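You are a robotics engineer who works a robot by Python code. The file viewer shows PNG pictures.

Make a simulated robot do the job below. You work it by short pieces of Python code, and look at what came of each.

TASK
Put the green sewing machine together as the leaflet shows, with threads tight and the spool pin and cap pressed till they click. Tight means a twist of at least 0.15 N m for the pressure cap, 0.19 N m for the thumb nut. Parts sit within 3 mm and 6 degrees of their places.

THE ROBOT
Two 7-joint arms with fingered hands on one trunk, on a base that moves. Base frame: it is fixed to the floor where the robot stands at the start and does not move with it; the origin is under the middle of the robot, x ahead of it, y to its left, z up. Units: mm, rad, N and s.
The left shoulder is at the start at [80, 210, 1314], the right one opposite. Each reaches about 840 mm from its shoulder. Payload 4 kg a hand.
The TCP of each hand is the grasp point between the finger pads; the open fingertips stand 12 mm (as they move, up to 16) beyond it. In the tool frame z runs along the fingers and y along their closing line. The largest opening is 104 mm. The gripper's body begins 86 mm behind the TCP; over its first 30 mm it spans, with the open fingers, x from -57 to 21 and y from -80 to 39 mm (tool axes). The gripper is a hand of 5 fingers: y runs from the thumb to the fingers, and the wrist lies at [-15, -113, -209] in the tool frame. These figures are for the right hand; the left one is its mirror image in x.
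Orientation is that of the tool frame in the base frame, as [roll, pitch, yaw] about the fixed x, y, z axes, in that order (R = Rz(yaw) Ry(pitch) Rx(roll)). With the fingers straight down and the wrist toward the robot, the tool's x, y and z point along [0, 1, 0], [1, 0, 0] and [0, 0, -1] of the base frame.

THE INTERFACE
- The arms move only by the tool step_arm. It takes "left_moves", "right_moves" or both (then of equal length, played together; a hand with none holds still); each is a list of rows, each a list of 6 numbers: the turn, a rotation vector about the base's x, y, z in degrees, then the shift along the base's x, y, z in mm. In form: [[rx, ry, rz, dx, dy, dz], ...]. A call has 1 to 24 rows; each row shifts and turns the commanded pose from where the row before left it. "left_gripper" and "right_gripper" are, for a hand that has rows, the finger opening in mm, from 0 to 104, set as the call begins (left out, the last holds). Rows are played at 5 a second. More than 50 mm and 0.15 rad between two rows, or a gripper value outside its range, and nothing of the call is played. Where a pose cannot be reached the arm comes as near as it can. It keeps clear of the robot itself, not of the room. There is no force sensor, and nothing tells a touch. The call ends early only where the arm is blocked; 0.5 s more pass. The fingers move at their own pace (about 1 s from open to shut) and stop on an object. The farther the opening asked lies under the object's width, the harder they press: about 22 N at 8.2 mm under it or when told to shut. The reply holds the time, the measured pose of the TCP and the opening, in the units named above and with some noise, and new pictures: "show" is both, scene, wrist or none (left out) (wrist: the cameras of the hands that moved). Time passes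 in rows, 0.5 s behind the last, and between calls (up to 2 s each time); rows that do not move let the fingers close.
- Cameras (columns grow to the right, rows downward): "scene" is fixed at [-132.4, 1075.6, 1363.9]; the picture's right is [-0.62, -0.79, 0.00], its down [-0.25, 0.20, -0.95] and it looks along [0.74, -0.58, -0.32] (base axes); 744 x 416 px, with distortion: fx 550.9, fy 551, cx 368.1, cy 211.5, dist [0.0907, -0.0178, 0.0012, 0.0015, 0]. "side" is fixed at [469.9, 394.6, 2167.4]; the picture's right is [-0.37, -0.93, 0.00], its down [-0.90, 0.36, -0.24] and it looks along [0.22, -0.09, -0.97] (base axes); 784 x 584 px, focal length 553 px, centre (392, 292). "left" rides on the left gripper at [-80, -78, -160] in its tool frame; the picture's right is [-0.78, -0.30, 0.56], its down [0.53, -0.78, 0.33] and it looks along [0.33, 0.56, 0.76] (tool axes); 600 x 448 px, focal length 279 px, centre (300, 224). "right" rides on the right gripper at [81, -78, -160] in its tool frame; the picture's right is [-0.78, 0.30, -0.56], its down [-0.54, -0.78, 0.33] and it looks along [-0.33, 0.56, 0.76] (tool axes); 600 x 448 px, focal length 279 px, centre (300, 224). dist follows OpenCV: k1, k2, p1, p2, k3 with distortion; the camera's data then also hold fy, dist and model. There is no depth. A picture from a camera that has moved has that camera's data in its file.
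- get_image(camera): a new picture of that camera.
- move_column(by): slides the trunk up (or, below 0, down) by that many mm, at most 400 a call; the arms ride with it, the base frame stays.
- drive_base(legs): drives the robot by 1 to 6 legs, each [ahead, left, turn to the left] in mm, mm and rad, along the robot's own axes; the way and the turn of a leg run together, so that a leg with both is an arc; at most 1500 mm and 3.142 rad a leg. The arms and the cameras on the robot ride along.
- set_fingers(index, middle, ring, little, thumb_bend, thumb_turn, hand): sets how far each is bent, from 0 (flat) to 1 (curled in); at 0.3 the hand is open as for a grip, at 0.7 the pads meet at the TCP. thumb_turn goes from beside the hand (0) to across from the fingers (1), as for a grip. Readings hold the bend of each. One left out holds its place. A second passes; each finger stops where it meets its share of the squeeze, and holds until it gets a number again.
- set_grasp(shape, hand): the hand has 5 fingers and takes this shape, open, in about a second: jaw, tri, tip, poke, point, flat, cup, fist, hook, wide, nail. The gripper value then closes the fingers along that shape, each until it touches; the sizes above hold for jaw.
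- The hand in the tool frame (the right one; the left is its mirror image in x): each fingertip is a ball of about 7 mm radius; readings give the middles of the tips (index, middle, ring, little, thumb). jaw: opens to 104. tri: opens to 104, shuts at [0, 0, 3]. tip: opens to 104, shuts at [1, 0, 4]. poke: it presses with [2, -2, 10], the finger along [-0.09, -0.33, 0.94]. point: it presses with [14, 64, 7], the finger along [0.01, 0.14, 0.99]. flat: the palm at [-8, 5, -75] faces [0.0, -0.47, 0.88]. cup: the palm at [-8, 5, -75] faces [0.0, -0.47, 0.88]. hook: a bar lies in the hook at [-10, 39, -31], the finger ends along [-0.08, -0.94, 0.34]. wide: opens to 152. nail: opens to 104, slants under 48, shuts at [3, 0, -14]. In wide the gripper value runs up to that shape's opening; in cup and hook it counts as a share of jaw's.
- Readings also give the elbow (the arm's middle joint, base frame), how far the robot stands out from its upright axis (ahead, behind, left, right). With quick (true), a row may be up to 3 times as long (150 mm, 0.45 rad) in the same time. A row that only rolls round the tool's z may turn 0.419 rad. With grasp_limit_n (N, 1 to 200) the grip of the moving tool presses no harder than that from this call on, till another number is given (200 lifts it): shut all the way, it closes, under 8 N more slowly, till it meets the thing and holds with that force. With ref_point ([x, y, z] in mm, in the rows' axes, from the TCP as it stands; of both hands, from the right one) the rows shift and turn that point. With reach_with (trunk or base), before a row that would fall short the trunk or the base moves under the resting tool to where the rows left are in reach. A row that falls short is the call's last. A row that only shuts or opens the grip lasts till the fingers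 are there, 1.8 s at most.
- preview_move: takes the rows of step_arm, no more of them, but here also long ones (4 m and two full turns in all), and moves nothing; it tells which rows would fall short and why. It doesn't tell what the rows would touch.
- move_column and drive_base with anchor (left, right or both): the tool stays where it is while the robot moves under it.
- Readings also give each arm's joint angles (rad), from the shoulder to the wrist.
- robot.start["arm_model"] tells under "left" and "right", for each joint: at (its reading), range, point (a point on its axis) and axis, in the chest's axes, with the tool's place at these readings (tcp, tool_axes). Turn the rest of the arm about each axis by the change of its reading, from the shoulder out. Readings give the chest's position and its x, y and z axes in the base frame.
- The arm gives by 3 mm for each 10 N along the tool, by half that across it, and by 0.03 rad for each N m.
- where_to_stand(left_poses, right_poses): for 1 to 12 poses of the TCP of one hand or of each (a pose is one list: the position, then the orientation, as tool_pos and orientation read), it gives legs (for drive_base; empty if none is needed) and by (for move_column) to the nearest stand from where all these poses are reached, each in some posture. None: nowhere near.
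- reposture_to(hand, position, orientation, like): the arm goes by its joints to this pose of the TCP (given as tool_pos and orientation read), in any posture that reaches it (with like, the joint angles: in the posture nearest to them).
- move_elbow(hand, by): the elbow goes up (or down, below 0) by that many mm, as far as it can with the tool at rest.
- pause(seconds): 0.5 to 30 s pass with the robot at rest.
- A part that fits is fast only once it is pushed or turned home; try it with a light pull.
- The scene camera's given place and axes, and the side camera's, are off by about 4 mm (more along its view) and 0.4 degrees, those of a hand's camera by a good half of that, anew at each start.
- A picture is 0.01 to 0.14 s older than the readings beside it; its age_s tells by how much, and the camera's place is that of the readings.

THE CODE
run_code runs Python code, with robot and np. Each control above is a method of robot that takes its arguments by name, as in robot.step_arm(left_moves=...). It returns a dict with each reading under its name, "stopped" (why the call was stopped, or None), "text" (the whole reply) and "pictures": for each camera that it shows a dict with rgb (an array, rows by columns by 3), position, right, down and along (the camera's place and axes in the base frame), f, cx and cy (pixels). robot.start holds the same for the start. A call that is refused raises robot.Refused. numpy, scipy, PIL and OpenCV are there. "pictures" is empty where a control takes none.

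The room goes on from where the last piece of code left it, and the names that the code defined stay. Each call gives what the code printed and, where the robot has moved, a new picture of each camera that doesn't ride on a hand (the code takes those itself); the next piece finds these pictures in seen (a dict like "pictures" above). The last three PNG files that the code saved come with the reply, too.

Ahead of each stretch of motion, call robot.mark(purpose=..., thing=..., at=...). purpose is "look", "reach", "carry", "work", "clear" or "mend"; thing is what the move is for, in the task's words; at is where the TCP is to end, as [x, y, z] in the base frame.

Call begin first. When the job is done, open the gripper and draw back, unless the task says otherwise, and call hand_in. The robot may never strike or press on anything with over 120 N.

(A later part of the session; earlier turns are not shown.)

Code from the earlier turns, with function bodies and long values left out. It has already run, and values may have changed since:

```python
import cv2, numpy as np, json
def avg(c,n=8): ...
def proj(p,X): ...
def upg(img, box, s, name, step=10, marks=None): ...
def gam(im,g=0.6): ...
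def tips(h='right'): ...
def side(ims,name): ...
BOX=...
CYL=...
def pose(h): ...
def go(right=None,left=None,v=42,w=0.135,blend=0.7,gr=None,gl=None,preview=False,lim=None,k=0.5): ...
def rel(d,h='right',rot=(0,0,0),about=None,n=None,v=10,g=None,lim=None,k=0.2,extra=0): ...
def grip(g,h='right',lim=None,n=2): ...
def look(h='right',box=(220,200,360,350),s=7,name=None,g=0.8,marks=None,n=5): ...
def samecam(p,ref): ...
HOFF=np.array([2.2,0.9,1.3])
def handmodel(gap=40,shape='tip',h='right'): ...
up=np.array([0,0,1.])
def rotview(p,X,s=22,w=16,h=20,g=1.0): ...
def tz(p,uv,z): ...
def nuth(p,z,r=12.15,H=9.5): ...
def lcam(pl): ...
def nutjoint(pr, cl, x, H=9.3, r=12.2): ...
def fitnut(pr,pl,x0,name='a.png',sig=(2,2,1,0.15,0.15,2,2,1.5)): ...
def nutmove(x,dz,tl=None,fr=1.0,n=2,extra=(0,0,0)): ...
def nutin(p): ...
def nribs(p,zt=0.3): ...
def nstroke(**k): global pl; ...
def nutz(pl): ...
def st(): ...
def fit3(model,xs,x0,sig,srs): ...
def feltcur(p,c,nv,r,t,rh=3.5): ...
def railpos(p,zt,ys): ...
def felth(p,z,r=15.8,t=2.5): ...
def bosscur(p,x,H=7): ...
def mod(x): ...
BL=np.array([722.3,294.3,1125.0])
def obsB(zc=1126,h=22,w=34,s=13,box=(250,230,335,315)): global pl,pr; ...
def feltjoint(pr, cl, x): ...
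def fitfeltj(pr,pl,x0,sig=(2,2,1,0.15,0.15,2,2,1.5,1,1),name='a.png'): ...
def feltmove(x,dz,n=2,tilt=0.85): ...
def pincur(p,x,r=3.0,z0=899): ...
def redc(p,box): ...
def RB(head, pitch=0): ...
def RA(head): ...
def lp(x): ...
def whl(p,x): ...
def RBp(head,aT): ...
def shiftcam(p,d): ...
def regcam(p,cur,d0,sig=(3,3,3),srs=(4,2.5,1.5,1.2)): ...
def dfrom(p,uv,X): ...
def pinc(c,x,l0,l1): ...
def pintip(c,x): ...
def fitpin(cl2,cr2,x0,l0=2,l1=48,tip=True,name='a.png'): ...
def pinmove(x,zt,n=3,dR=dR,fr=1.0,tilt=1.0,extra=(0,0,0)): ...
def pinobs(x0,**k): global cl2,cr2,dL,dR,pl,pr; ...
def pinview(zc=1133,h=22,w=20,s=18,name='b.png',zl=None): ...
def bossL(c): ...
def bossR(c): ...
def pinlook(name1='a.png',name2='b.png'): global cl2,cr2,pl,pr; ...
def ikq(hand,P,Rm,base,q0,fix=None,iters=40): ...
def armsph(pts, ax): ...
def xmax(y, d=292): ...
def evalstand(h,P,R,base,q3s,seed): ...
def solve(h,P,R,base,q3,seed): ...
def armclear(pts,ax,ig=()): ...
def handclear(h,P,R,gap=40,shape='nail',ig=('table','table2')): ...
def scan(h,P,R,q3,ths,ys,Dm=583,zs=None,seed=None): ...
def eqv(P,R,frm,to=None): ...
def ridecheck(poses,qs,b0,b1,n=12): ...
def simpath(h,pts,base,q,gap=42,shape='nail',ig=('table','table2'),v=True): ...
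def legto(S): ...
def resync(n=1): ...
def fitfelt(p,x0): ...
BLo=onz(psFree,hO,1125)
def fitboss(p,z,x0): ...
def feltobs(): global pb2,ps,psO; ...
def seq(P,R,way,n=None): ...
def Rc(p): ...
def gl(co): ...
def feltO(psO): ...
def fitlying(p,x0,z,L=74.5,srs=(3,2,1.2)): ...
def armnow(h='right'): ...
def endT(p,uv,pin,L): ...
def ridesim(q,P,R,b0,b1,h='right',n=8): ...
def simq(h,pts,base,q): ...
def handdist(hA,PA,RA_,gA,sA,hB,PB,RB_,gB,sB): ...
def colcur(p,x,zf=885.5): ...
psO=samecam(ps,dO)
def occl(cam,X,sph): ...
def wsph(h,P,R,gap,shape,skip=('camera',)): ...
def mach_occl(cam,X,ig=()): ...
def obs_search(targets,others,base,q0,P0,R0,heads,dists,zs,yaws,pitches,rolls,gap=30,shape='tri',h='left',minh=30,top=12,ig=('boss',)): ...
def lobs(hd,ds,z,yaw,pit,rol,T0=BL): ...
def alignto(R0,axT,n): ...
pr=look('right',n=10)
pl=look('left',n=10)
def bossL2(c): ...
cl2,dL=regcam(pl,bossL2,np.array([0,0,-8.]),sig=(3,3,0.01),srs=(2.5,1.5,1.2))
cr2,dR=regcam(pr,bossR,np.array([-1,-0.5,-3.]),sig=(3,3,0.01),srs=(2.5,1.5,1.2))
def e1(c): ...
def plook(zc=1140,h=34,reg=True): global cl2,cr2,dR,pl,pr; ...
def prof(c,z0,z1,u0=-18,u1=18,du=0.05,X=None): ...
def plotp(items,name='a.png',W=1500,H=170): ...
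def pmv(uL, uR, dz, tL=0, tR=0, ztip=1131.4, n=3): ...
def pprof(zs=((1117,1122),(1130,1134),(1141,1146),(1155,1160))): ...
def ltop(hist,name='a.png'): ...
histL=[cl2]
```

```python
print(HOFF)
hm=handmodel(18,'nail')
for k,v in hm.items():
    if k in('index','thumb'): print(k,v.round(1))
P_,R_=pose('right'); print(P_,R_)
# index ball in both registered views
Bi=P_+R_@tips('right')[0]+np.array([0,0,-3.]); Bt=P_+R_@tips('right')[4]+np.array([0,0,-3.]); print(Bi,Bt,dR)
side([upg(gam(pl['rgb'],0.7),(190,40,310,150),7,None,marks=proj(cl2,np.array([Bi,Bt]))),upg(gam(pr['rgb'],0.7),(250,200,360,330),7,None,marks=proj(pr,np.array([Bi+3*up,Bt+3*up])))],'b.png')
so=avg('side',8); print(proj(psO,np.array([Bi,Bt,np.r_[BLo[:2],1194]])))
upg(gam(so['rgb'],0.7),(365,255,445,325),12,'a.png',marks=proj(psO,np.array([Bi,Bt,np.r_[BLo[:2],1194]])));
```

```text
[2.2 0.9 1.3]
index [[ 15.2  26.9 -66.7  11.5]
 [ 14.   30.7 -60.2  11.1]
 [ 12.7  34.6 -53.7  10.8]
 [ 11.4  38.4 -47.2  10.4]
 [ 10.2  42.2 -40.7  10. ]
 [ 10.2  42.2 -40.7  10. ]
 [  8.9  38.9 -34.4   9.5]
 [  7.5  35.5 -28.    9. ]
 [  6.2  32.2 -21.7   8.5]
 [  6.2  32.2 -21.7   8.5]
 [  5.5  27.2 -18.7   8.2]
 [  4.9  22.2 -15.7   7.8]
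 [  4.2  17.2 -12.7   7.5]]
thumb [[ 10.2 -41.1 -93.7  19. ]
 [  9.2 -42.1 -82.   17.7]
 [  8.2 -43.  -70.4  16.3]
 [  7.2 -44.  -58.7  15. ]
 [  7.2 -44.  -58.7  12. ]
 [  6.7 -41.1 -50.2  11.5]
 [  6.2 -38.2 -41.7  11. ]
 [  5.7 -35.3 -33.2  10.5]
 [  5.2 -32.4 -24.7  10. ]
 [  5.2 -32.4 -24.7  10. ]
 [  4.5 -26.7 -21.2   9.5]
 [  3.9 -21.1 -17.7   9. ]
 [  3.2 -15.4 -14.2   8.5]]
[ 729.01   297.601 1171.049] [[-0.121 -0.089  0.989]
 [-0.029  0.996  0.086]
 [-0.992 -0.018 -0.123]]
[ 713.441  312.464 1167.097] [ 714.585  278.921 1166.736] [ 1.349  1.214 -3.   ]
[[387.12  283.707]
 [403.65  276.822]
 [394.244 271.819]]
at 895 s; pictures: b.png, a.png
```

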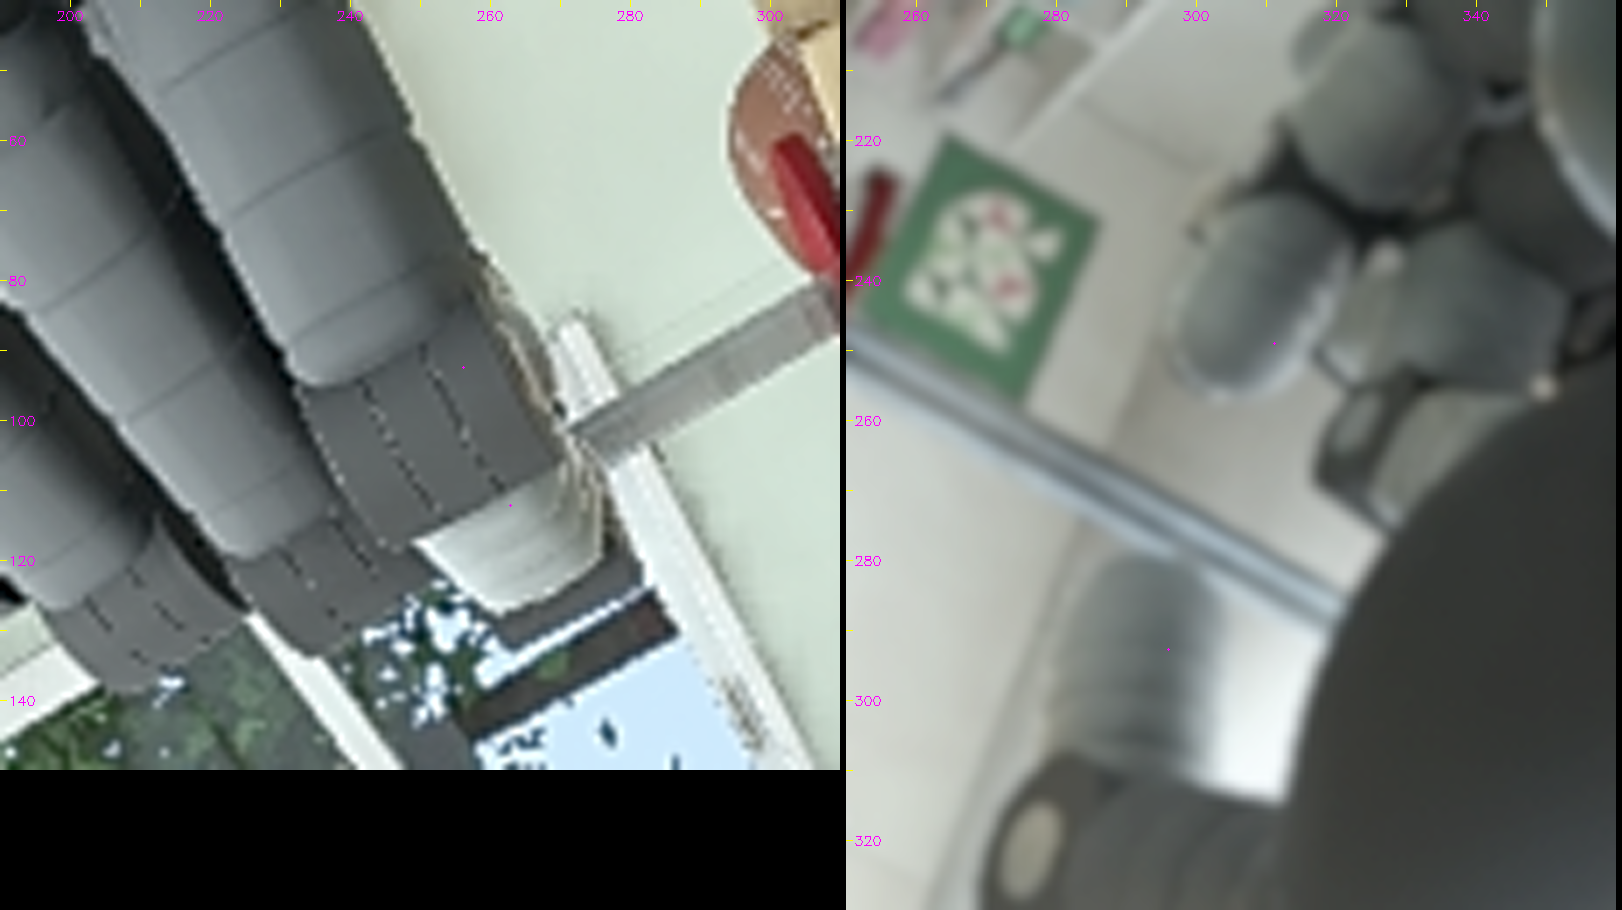

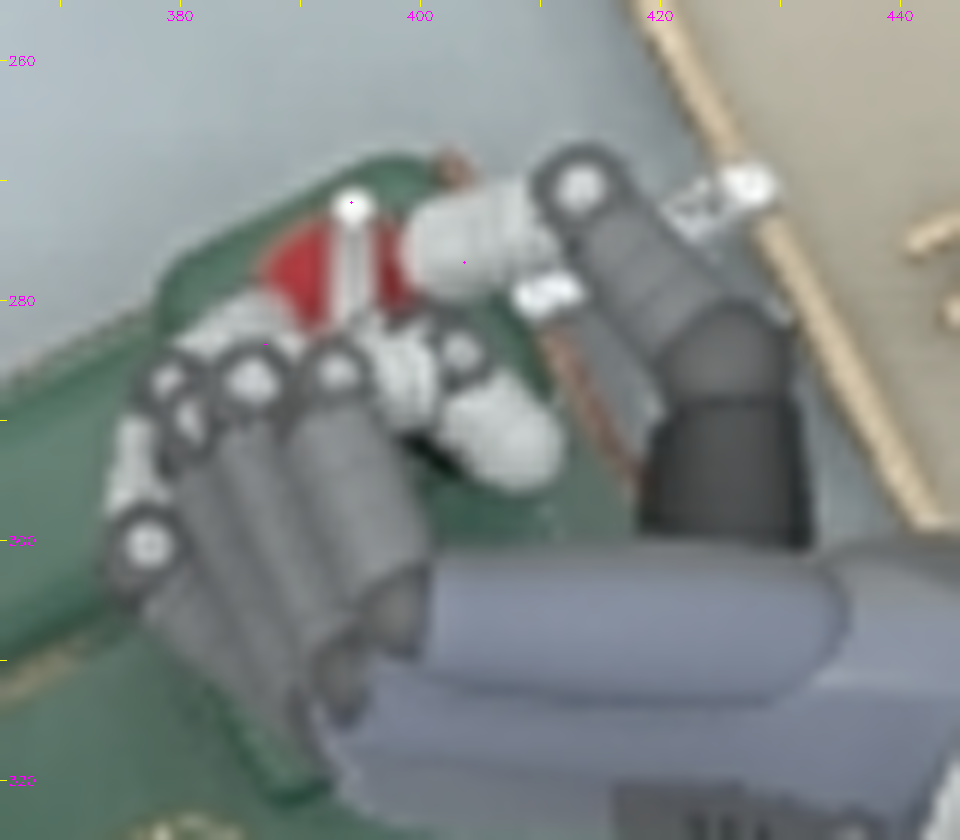

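```python
P_,R_=pose('right'); Ppin=P_.copy(); Rpin=R_.copy()
go(right=[(P_+[0,0,42],R_),(P_+[10.5,-22.1,42.5],R_)],v=12,blend=0.25,k=0)
pr=look('right',n=10); pl=avg('left',10); cl2=samecam(pl,cl2); cl2['rgb']=pl['rgb']; cl2['f32']=pl['f32']
so=avg('side',8); P_,R_=pose('right'); Q=P_+R_@np.array([5.7,21.5,-15.3])
side([rotview(cl2,np.r_[BL[:2],1190],s=14,w=26,h=26,g=0.8),upg(gam(pr['rgb'],0.7),(260,200,350,290),8,None,marks=proj(pr,np.array([Q,Q-8*up,Q-13*up])))],'a.png')
upg(gam(so['rgb'],0.7),(370,245,450,315),12,'b.png',marks=proj(psO,np.array([np.r_[BLo[:2],1208],np.r_[BLo[:2],1194]])));
```

```text
right n 7 at [ 740.3  276.3 1214.4] err [0.8 0.8 0.9] [-0.09 -0.33 -0.17] gap 18.7 q [ 0.32  1.21 -1.48  1.78 -0.01 -0.74 -0.3 ] elb [ 514. -151. 1206.]
at 897 s; pictures: scene, side, a.png, b.png
```

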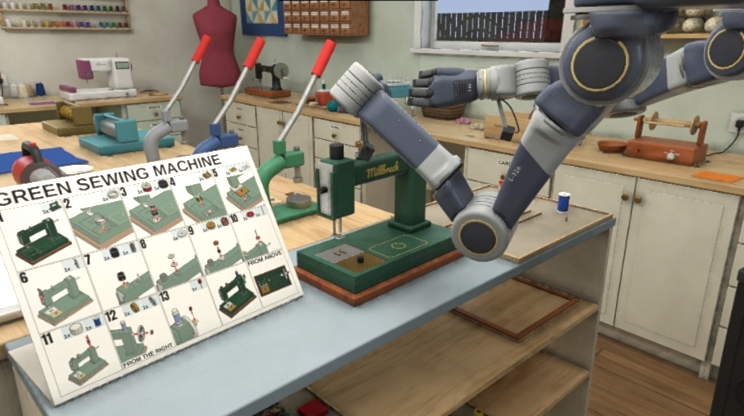

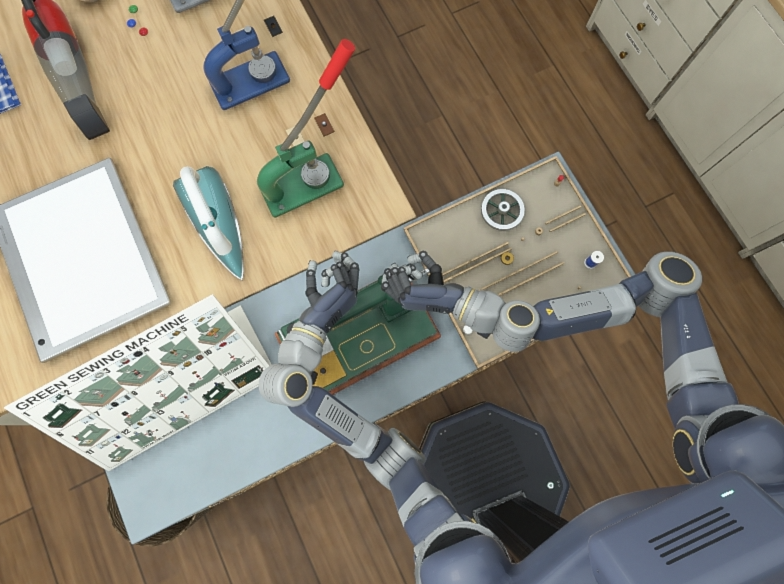

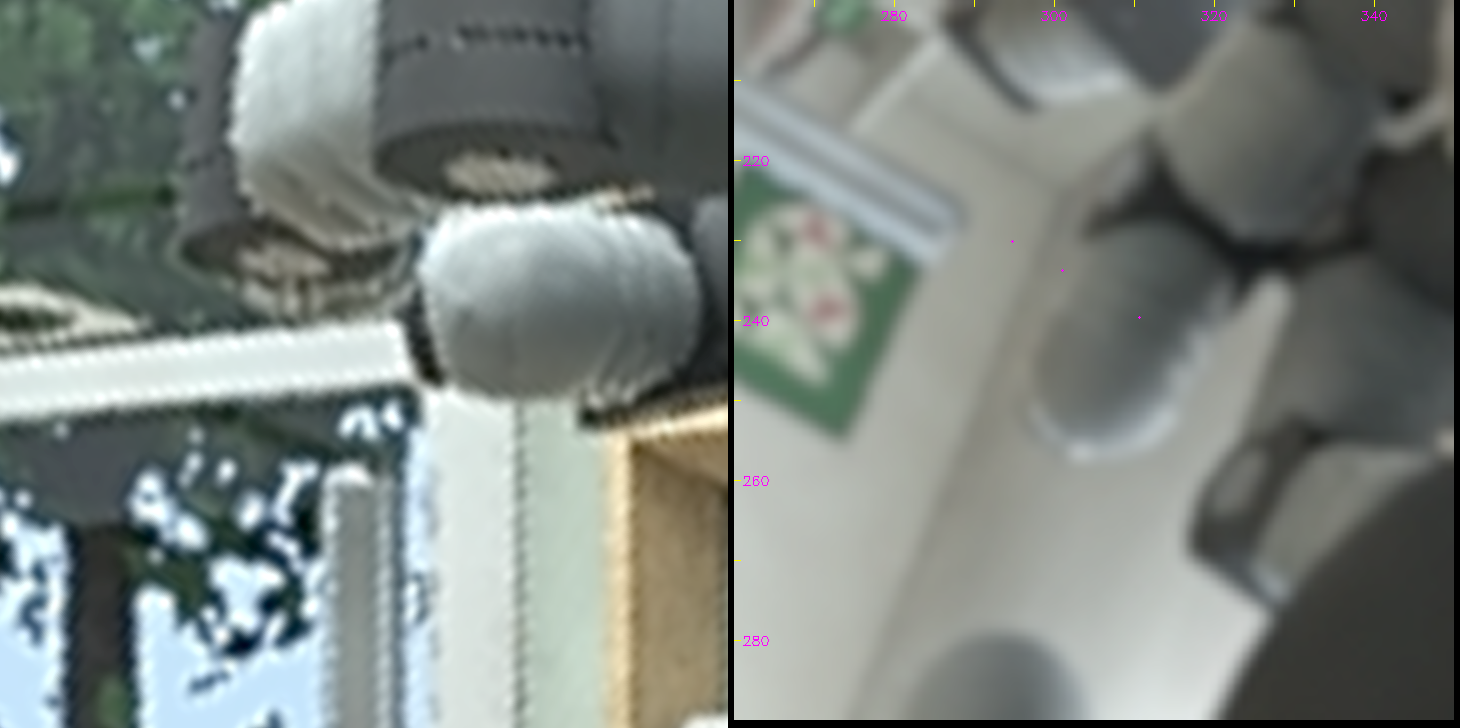

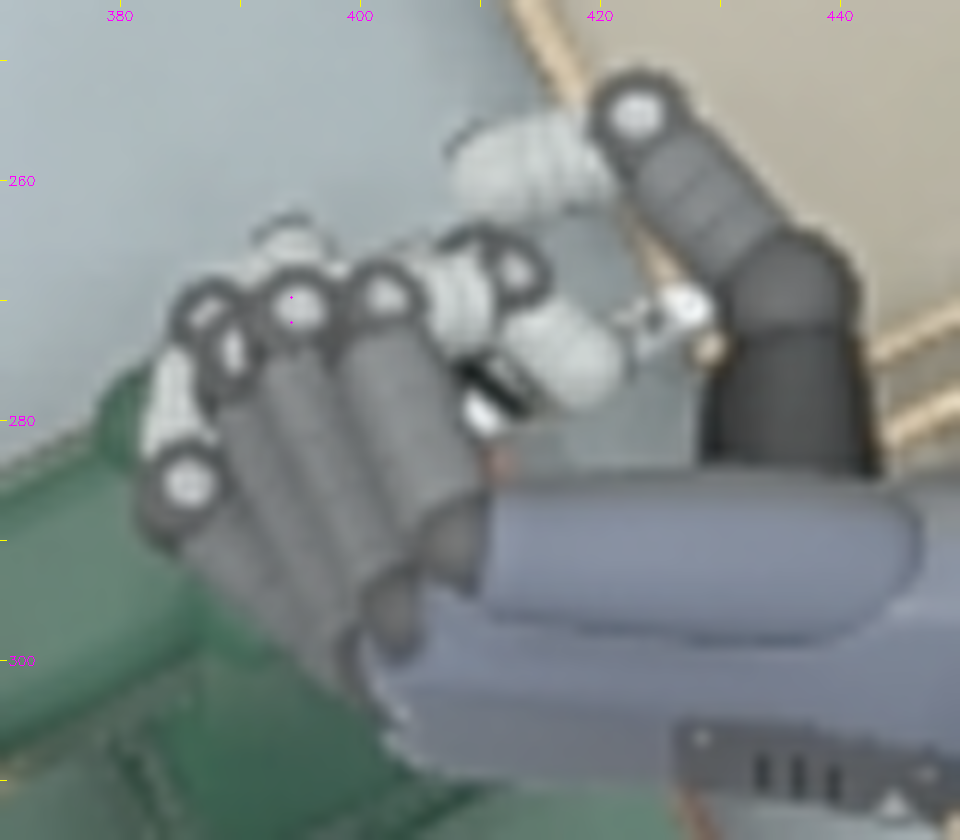

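```python
def plook2(name='a.png',zc=1188):
    global pr,pl,cl2
    pr=look('right',n=10); pl=avg('left',10); c=samecam(pl,cl2); c['rgb']=pl['rgb']; c['f32']=pl['f32']; cl2=c
    im=rotview(cl2,np.r_[BL[:2],zc],s=20,w=20,h=18,g=0.8).copy()
    for z in (1195,1190,1185):
        r=int((zc+1.3*18-z)*20); im[r,::8]=(0,255,255)
    im[::6,340]=(255,0,255); im[::6,460]=(255,0,255)
    side([im,upg(gam(pr['rgb'],0.7),(260,200,350,290),8,None)],name)
rel((-2.3,-1.5,-8.5),n=2,k=0)
plook2(); st()
```

```text
est [ 737.2  274.  1205. ] dev [-0.  -0.5  0. ] [-0.07 -0.31 -0.17] gap 18.7
dev [-0.  -0.5  0. ] rdev [-0.07 -0.31 -0.17] gap 18.7 [[2.4, 16.2, -14.0], [-8.4, -3.3, -47.1], [3.6, -17.3, -15.7]]
at 898 s; pictures: scene, side, a.png
```

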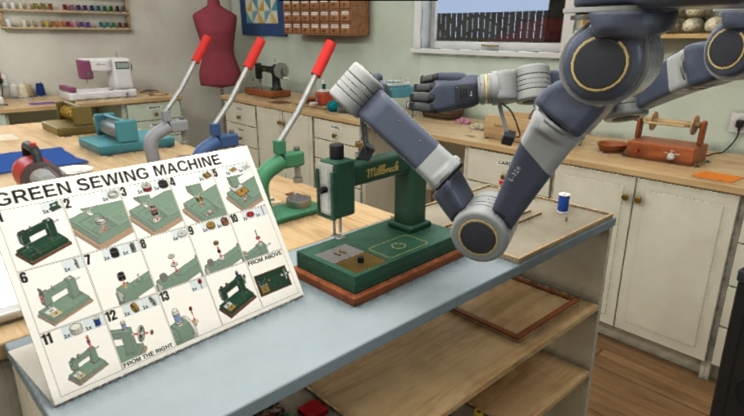

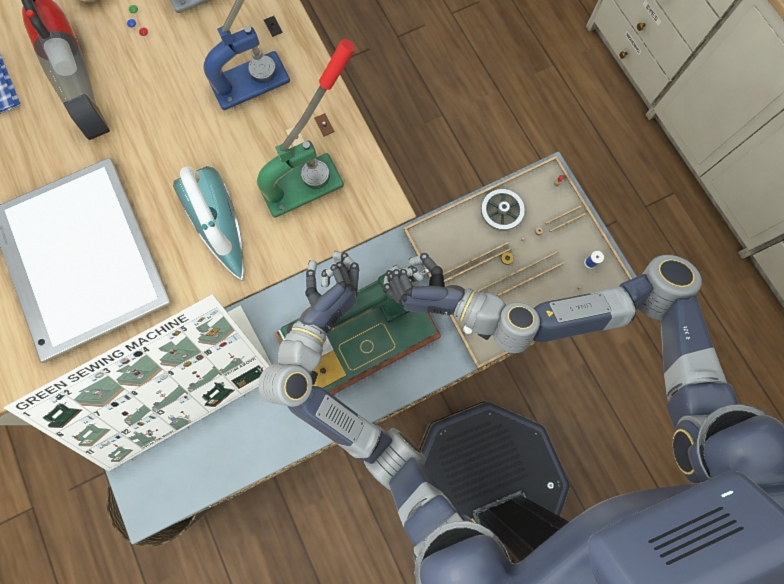

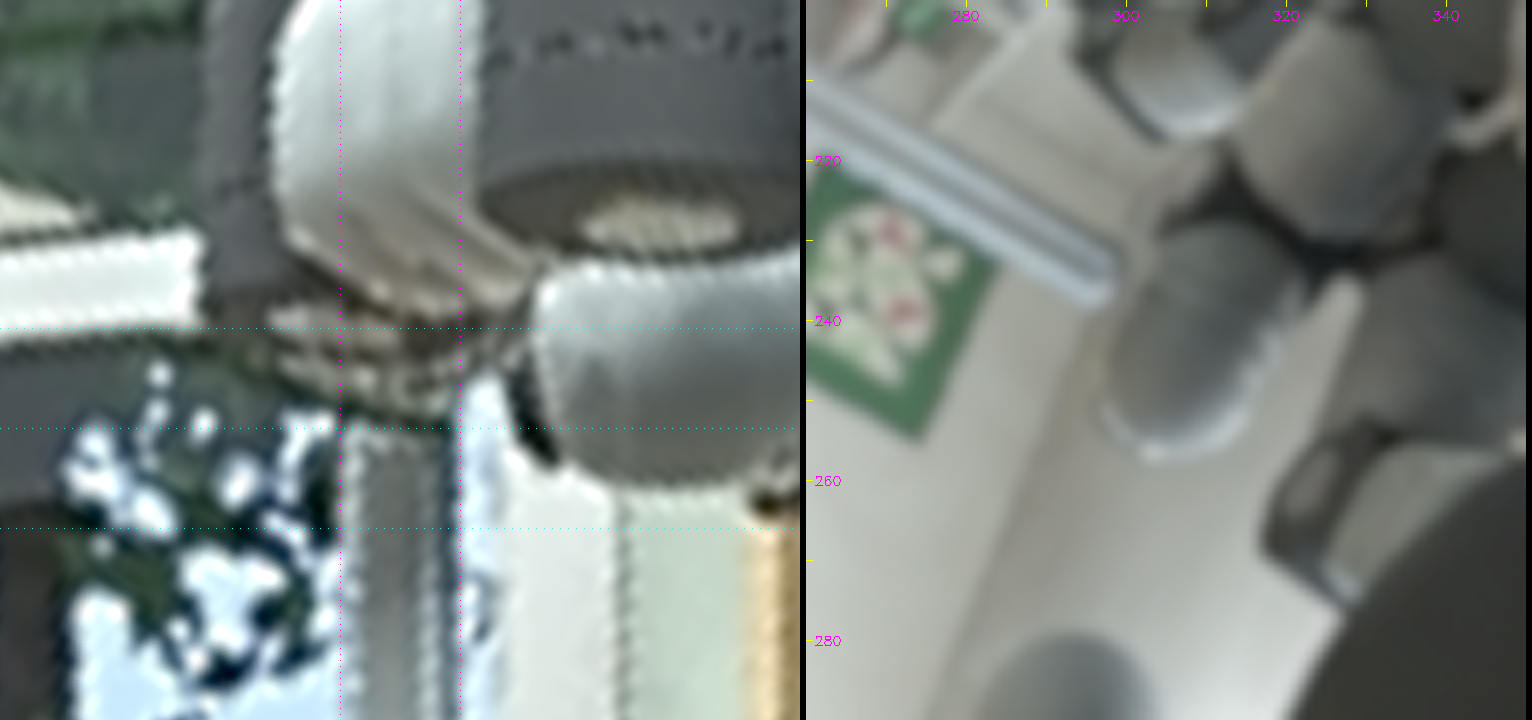

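```python
robot.mark(purpose='work',thing='spool pin',at=[737.2,274,1198])
rel((0,0,-5),n=4,k=0)
plook2(); st()
```

```text
est [ 737.2  274.  1200. ] dev [0.6 0.2 1.1] [-0.07 -0.3  -0.06] gap 18.8
dev [0.6 0.2 1.1] rdev [-0.07 -0.3  -0.06] gap 18.8 [[2.4, 17.6, -14.4], [-8.4, -3.3, -47.1], [3.6, -17.3, -15.7]]
at 899 s; pictures: scene, side, a.png
```

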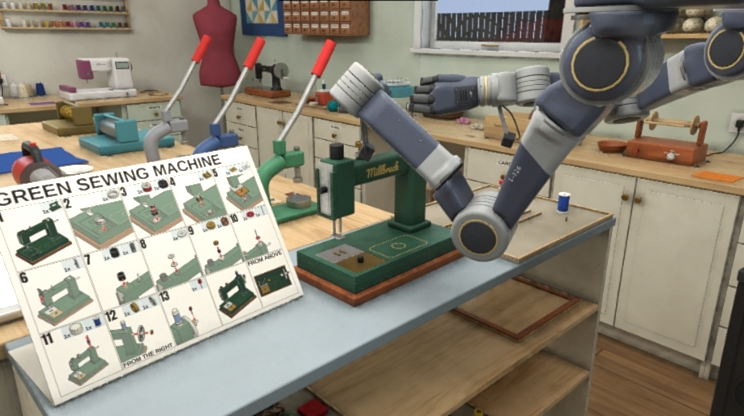

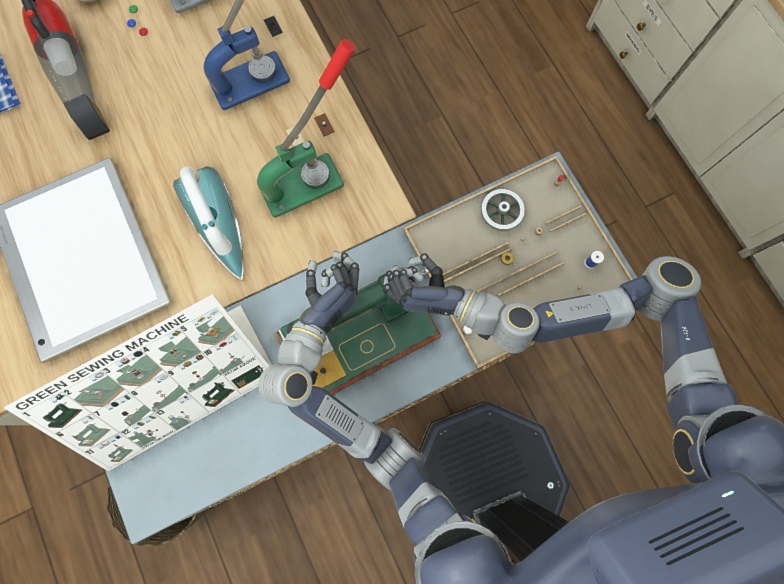

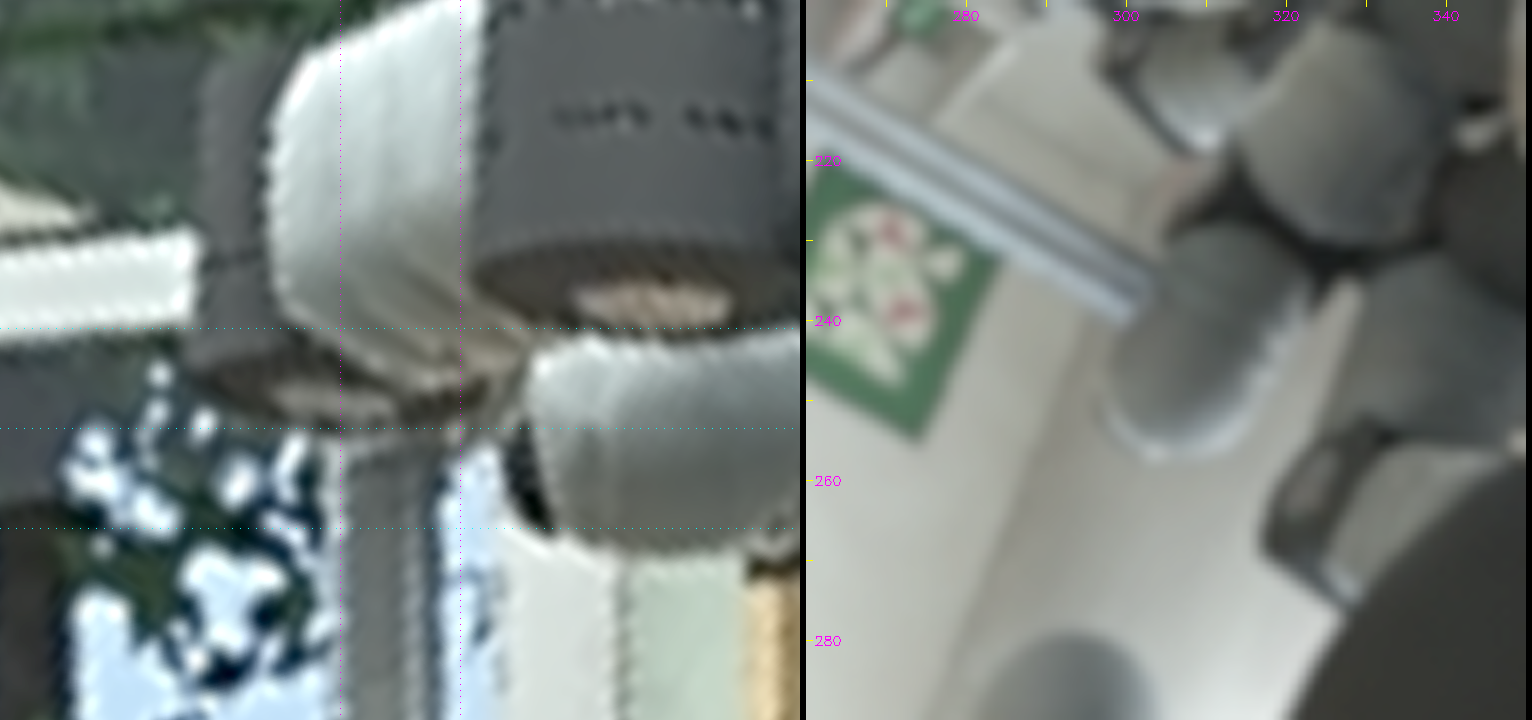

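```python
rel((0,0,-3),n=3,k=0)
plook2(); st()
```

```text
est [ 737.2  274.  1197. ] dev [-0.5 -1.8  2.9] [ 0.16 -0.31 -0.09] gap 18.1
dev [-0.5 -1.8  2.9] rdev [ 0.16 -0.31 -0.09] gap 18.1 [[3.5, 16.9, -12.4], [-8.4, -3.3, -47.1], [3.6, -17.3, -15.7]]
at 900 s; pictures: scene, side, a.png
```

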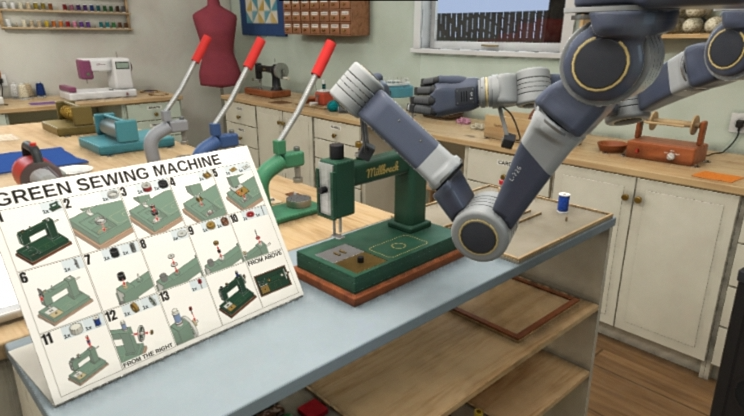

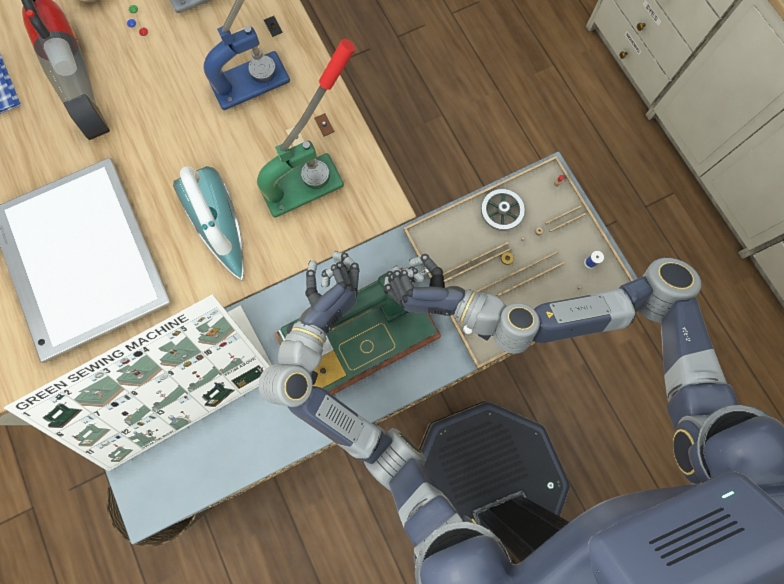

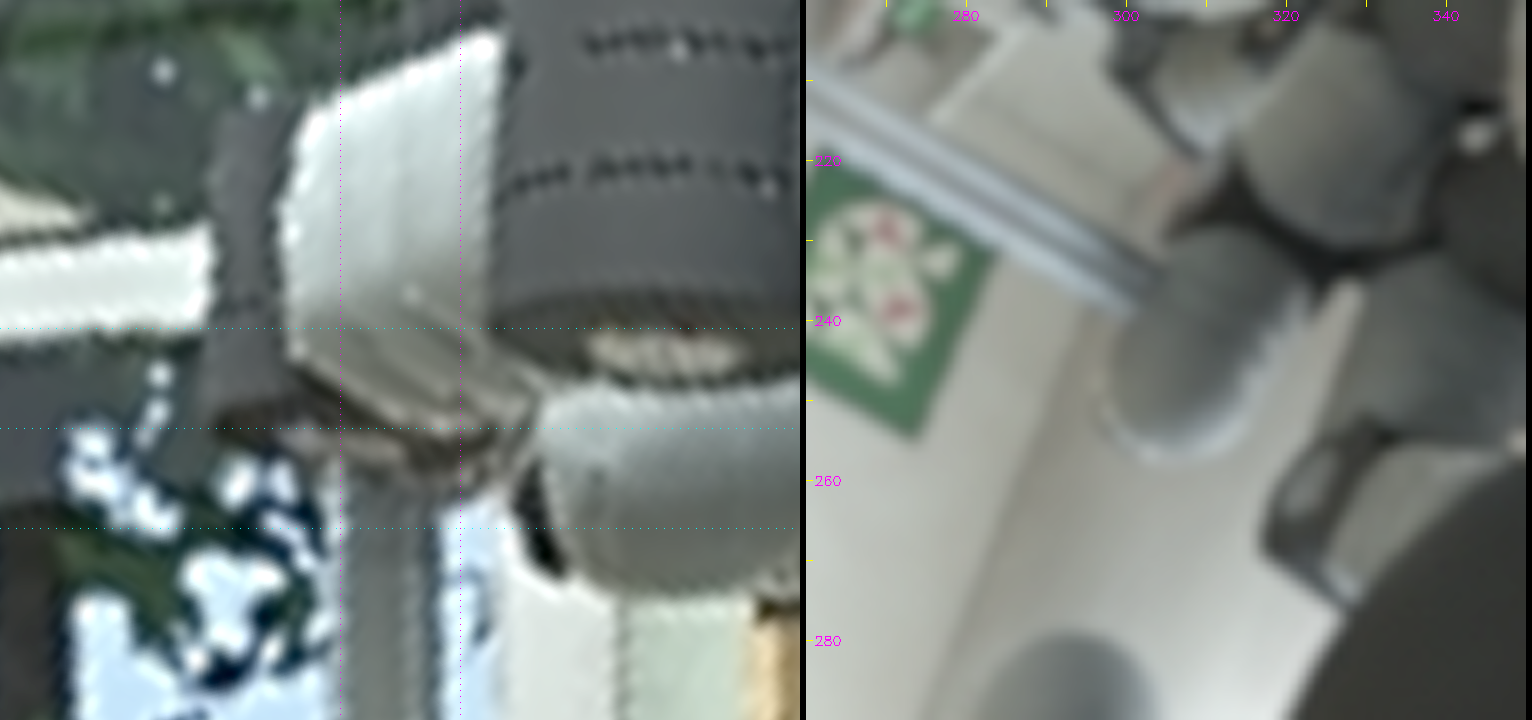

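```python
rel((0.3,0.5,-3),n=3,k=0,extra=1)
plook2('a.png'); st()
rel((0,0,16),n=3,k=0)
plook2('b.png')
```

```text
est [ 737.5  274.5 1194. ] dev [-1.  -1.7  5.4] [ 0.35 -0.35 -0.07] gap 18.8
dev [-1.  -1.7  5.4] rdev [ 0.35 -0.35 -0.07] gap 18.8 [[2.9, 15.6, -13.7], [-8.4, -3.3, -47.1], [3.6, -17.3, -15.7]]
est [ 737.5  274.5 1210. ] dev [-0.3 -1.3  0.5] [-0.17 -0.07 -0.12] gap 17.8
at 901 s; pictures: scene, side, a.png, b.png
```

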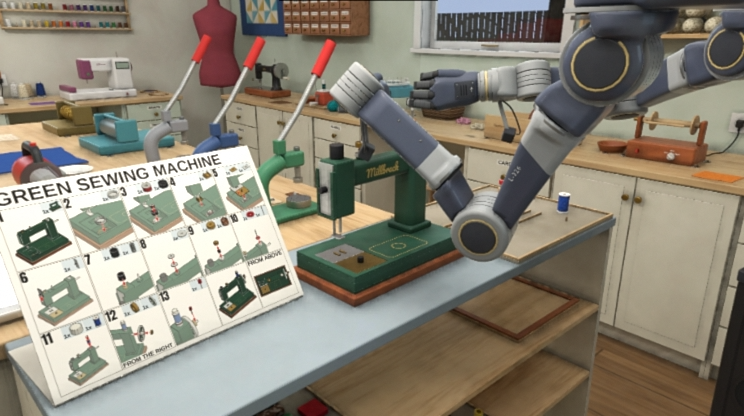

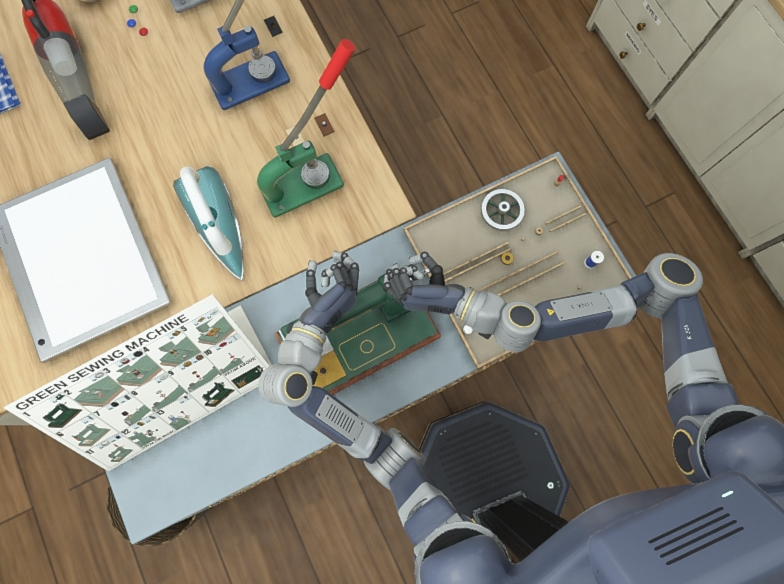

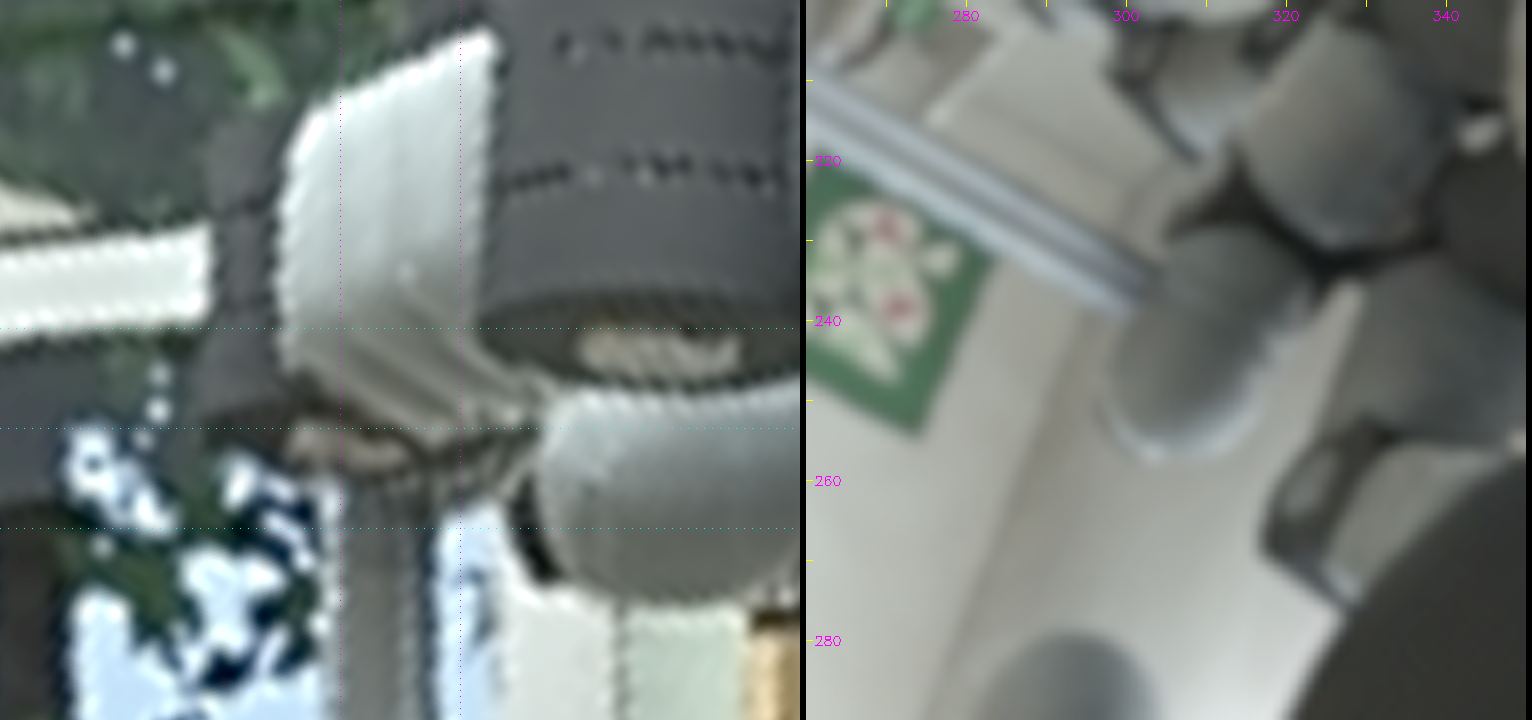

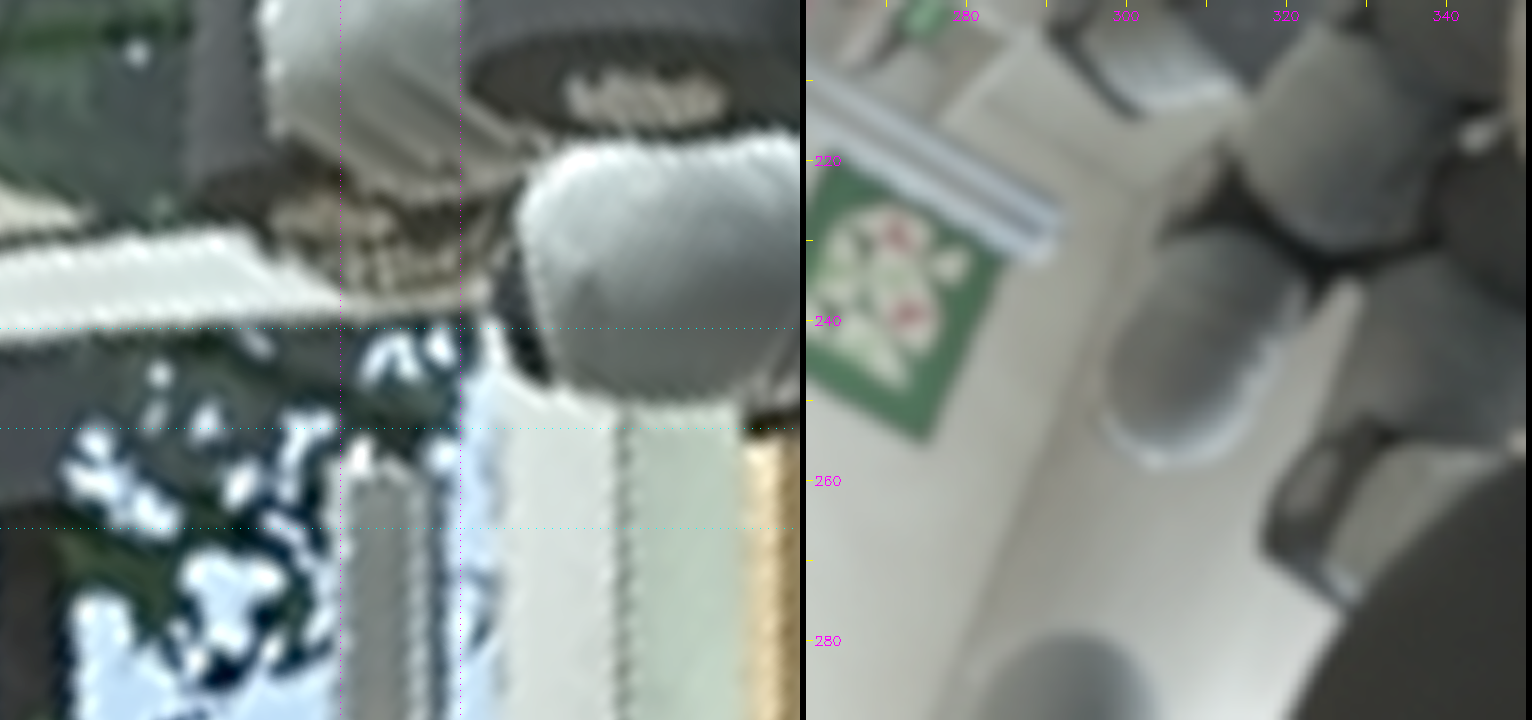

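```python
robot.mark(purpose='work',thing='spool pin (light pull)',at=[729,297.6,1170])
go(right=[(np.r_[Ppin[:2]+[0.6,0.2],1209],Rpin),(np.r_[Ppin[:2]+[0.6,0.2],1166],Rpin)],v=14,blend=0.25,k=0)
grip(0,lim=8,n=6)
def lpic():
    global pl,cl2
    pl=avg('left',10); c=samecam(pl,cl2); c['rgb']=pl['rgb']; c['f32']=pl['f32']; cl2=c; return c
histL=[lpic()]
rel((0,0,4),n=3,k=0); histL.append(lpic()); ltop(histL)
```

```text
right n 6 at [ 729.4  297.2 1167.1] err [-0.2 -0.6  1.1] [-0.17 -0.15 -0.09] gap 17.7 q [ 0.26  1.06 -1.52  1.72 -0.19 -0.72 -0.25] elb [ 502. -130. 1167.]
gap 0.3 tips [4.4, 5.3, -13.7] [2.7, -10.8, -14.9] dev [-0.5 -0.5  1.2]
est [ 729.6  297.8 1170. ] dev [ 0.2 -0.1 -1.7] [-0.21 -0.04 -0.08] gap 0.2
at 906 s; pictures: scene, side, a.png
```

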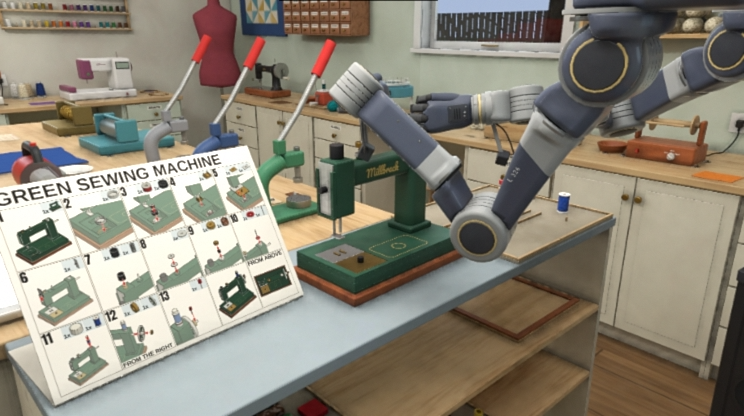

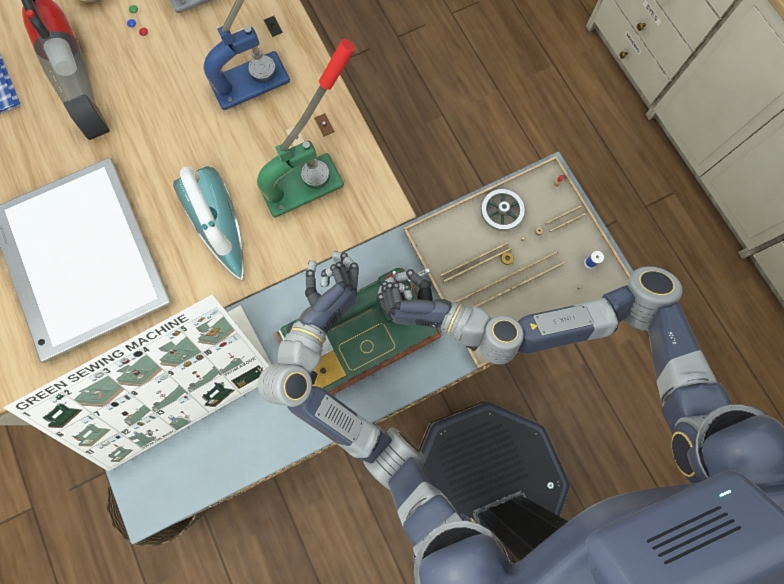

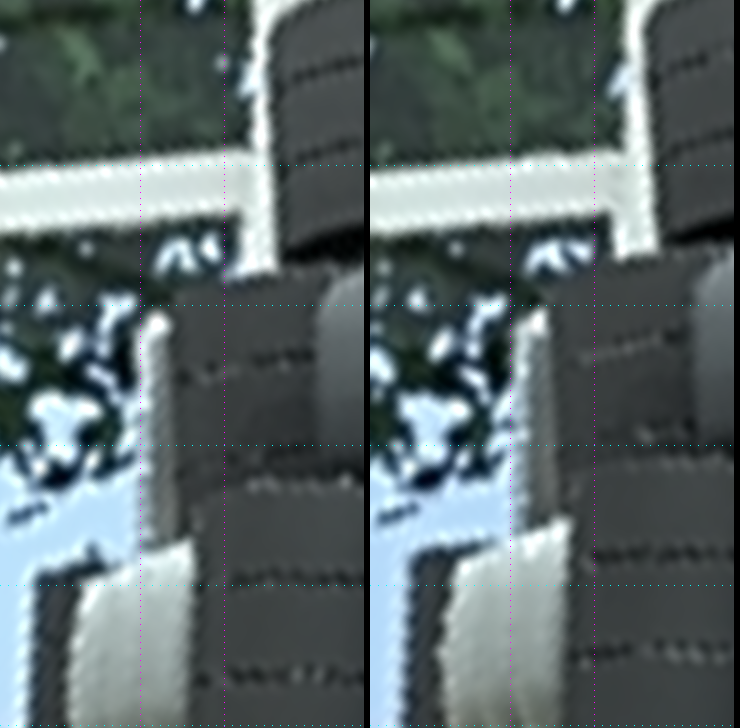

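```python
print(BOX,CYL)
so=avg('side',12); sc=avg('scene',12)
side([upg(gam(so['rgb'],0.9),(575,240,620,280),14,None),upg(gam(sc['rgb'],0.9),(545,182,585,222),14,None),upg(gam(so['rgb'],0.9),(450,305,490,345),14,None)],'a.png')
upg(sc['rgb'],(50,250,300,400),7,'b.png');
```

```text
{'table': (-520, 810, -115, 290, 700, 881), 'base': (-9, 326, -8, 178, 880, 896), 'bed': (-1, 318, 0, 171, 896, 930.5), 'head': (28, 77, 80, 125, 1014, 1121), 'foot': (44.5, 61.5, 91, 121, 963, 969), 'arm': (78, 240, 82, 124, 1063, 1113), 'pillar': (238, 292, 77, 129, 930, 1116), 'plinth': (229, 301, 66, 140, 930, 943), 'shaft': (292, 345, 96, 109, 1068, 1080), 'bars': (49.5, 56.5, 95, 119, 965, 1012), 'rails': (20, 28, 78.5, 126, 1014, 1105), 'table2': (-900, 425, 285, 1500, 700, 881), 'pressbase': (110, 302, 436, 545, 881, 898), 'press': (120, 275, 462, 520, 898, 1085), 'iron': (-75, 60, 290, 570, 881, 1010), 'lever': (215, 420, 465, 520, 1060, 1350)} {'spool': [649.5, -185.5, 15, 885, 934], 'pcap': (np.float64(697.5058289713597), np.float64(504.3382760759872), 13.5, 1121, 1148), 'cotter': [np.float64(864.750018034188), np.float64(-196.1247892067792), 7, 885, 924], 'cap': [612, 156, 12, 885, 897], 'collar': [np.float64(732.7292955625649), np.float64(-1.345045383117115), 14, 885, 893], 'hub': [np.float64(850.3640430368062), np.float64(-41.26055543571583), 14, 885, 912], 'peg': [np.float64(762.9682400468415), np.float64(-55.332552134970285), 3, 885, 896], 'wheel': [850.4, -41.3, 53, 885, 897], 'bush': [np.float64(697.4624796801684), np.float64(504.21055923613824), 10, 1115, 1134], 'stud': [np.float64(705.4215441543884), np.float64(439.8570919978185), 4, 1110, 1146], 'boss': (722.3, 294.3, 16, 1110, 1128.5), 'sknob': [np.float64(634.5452888004174), np.float64(496.8864050771603), 6, 930, 941],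 'discs': (np.float64(705.2685741313063), np.float64(439.6019664222718), 14, 1115, 1121.5), 'nut': (705.3, 439.6, 13, 1110, 1146), 'holder': (767, -100, 8, 885, 900)}
at 906 s; pictures: a.png, b.png
```

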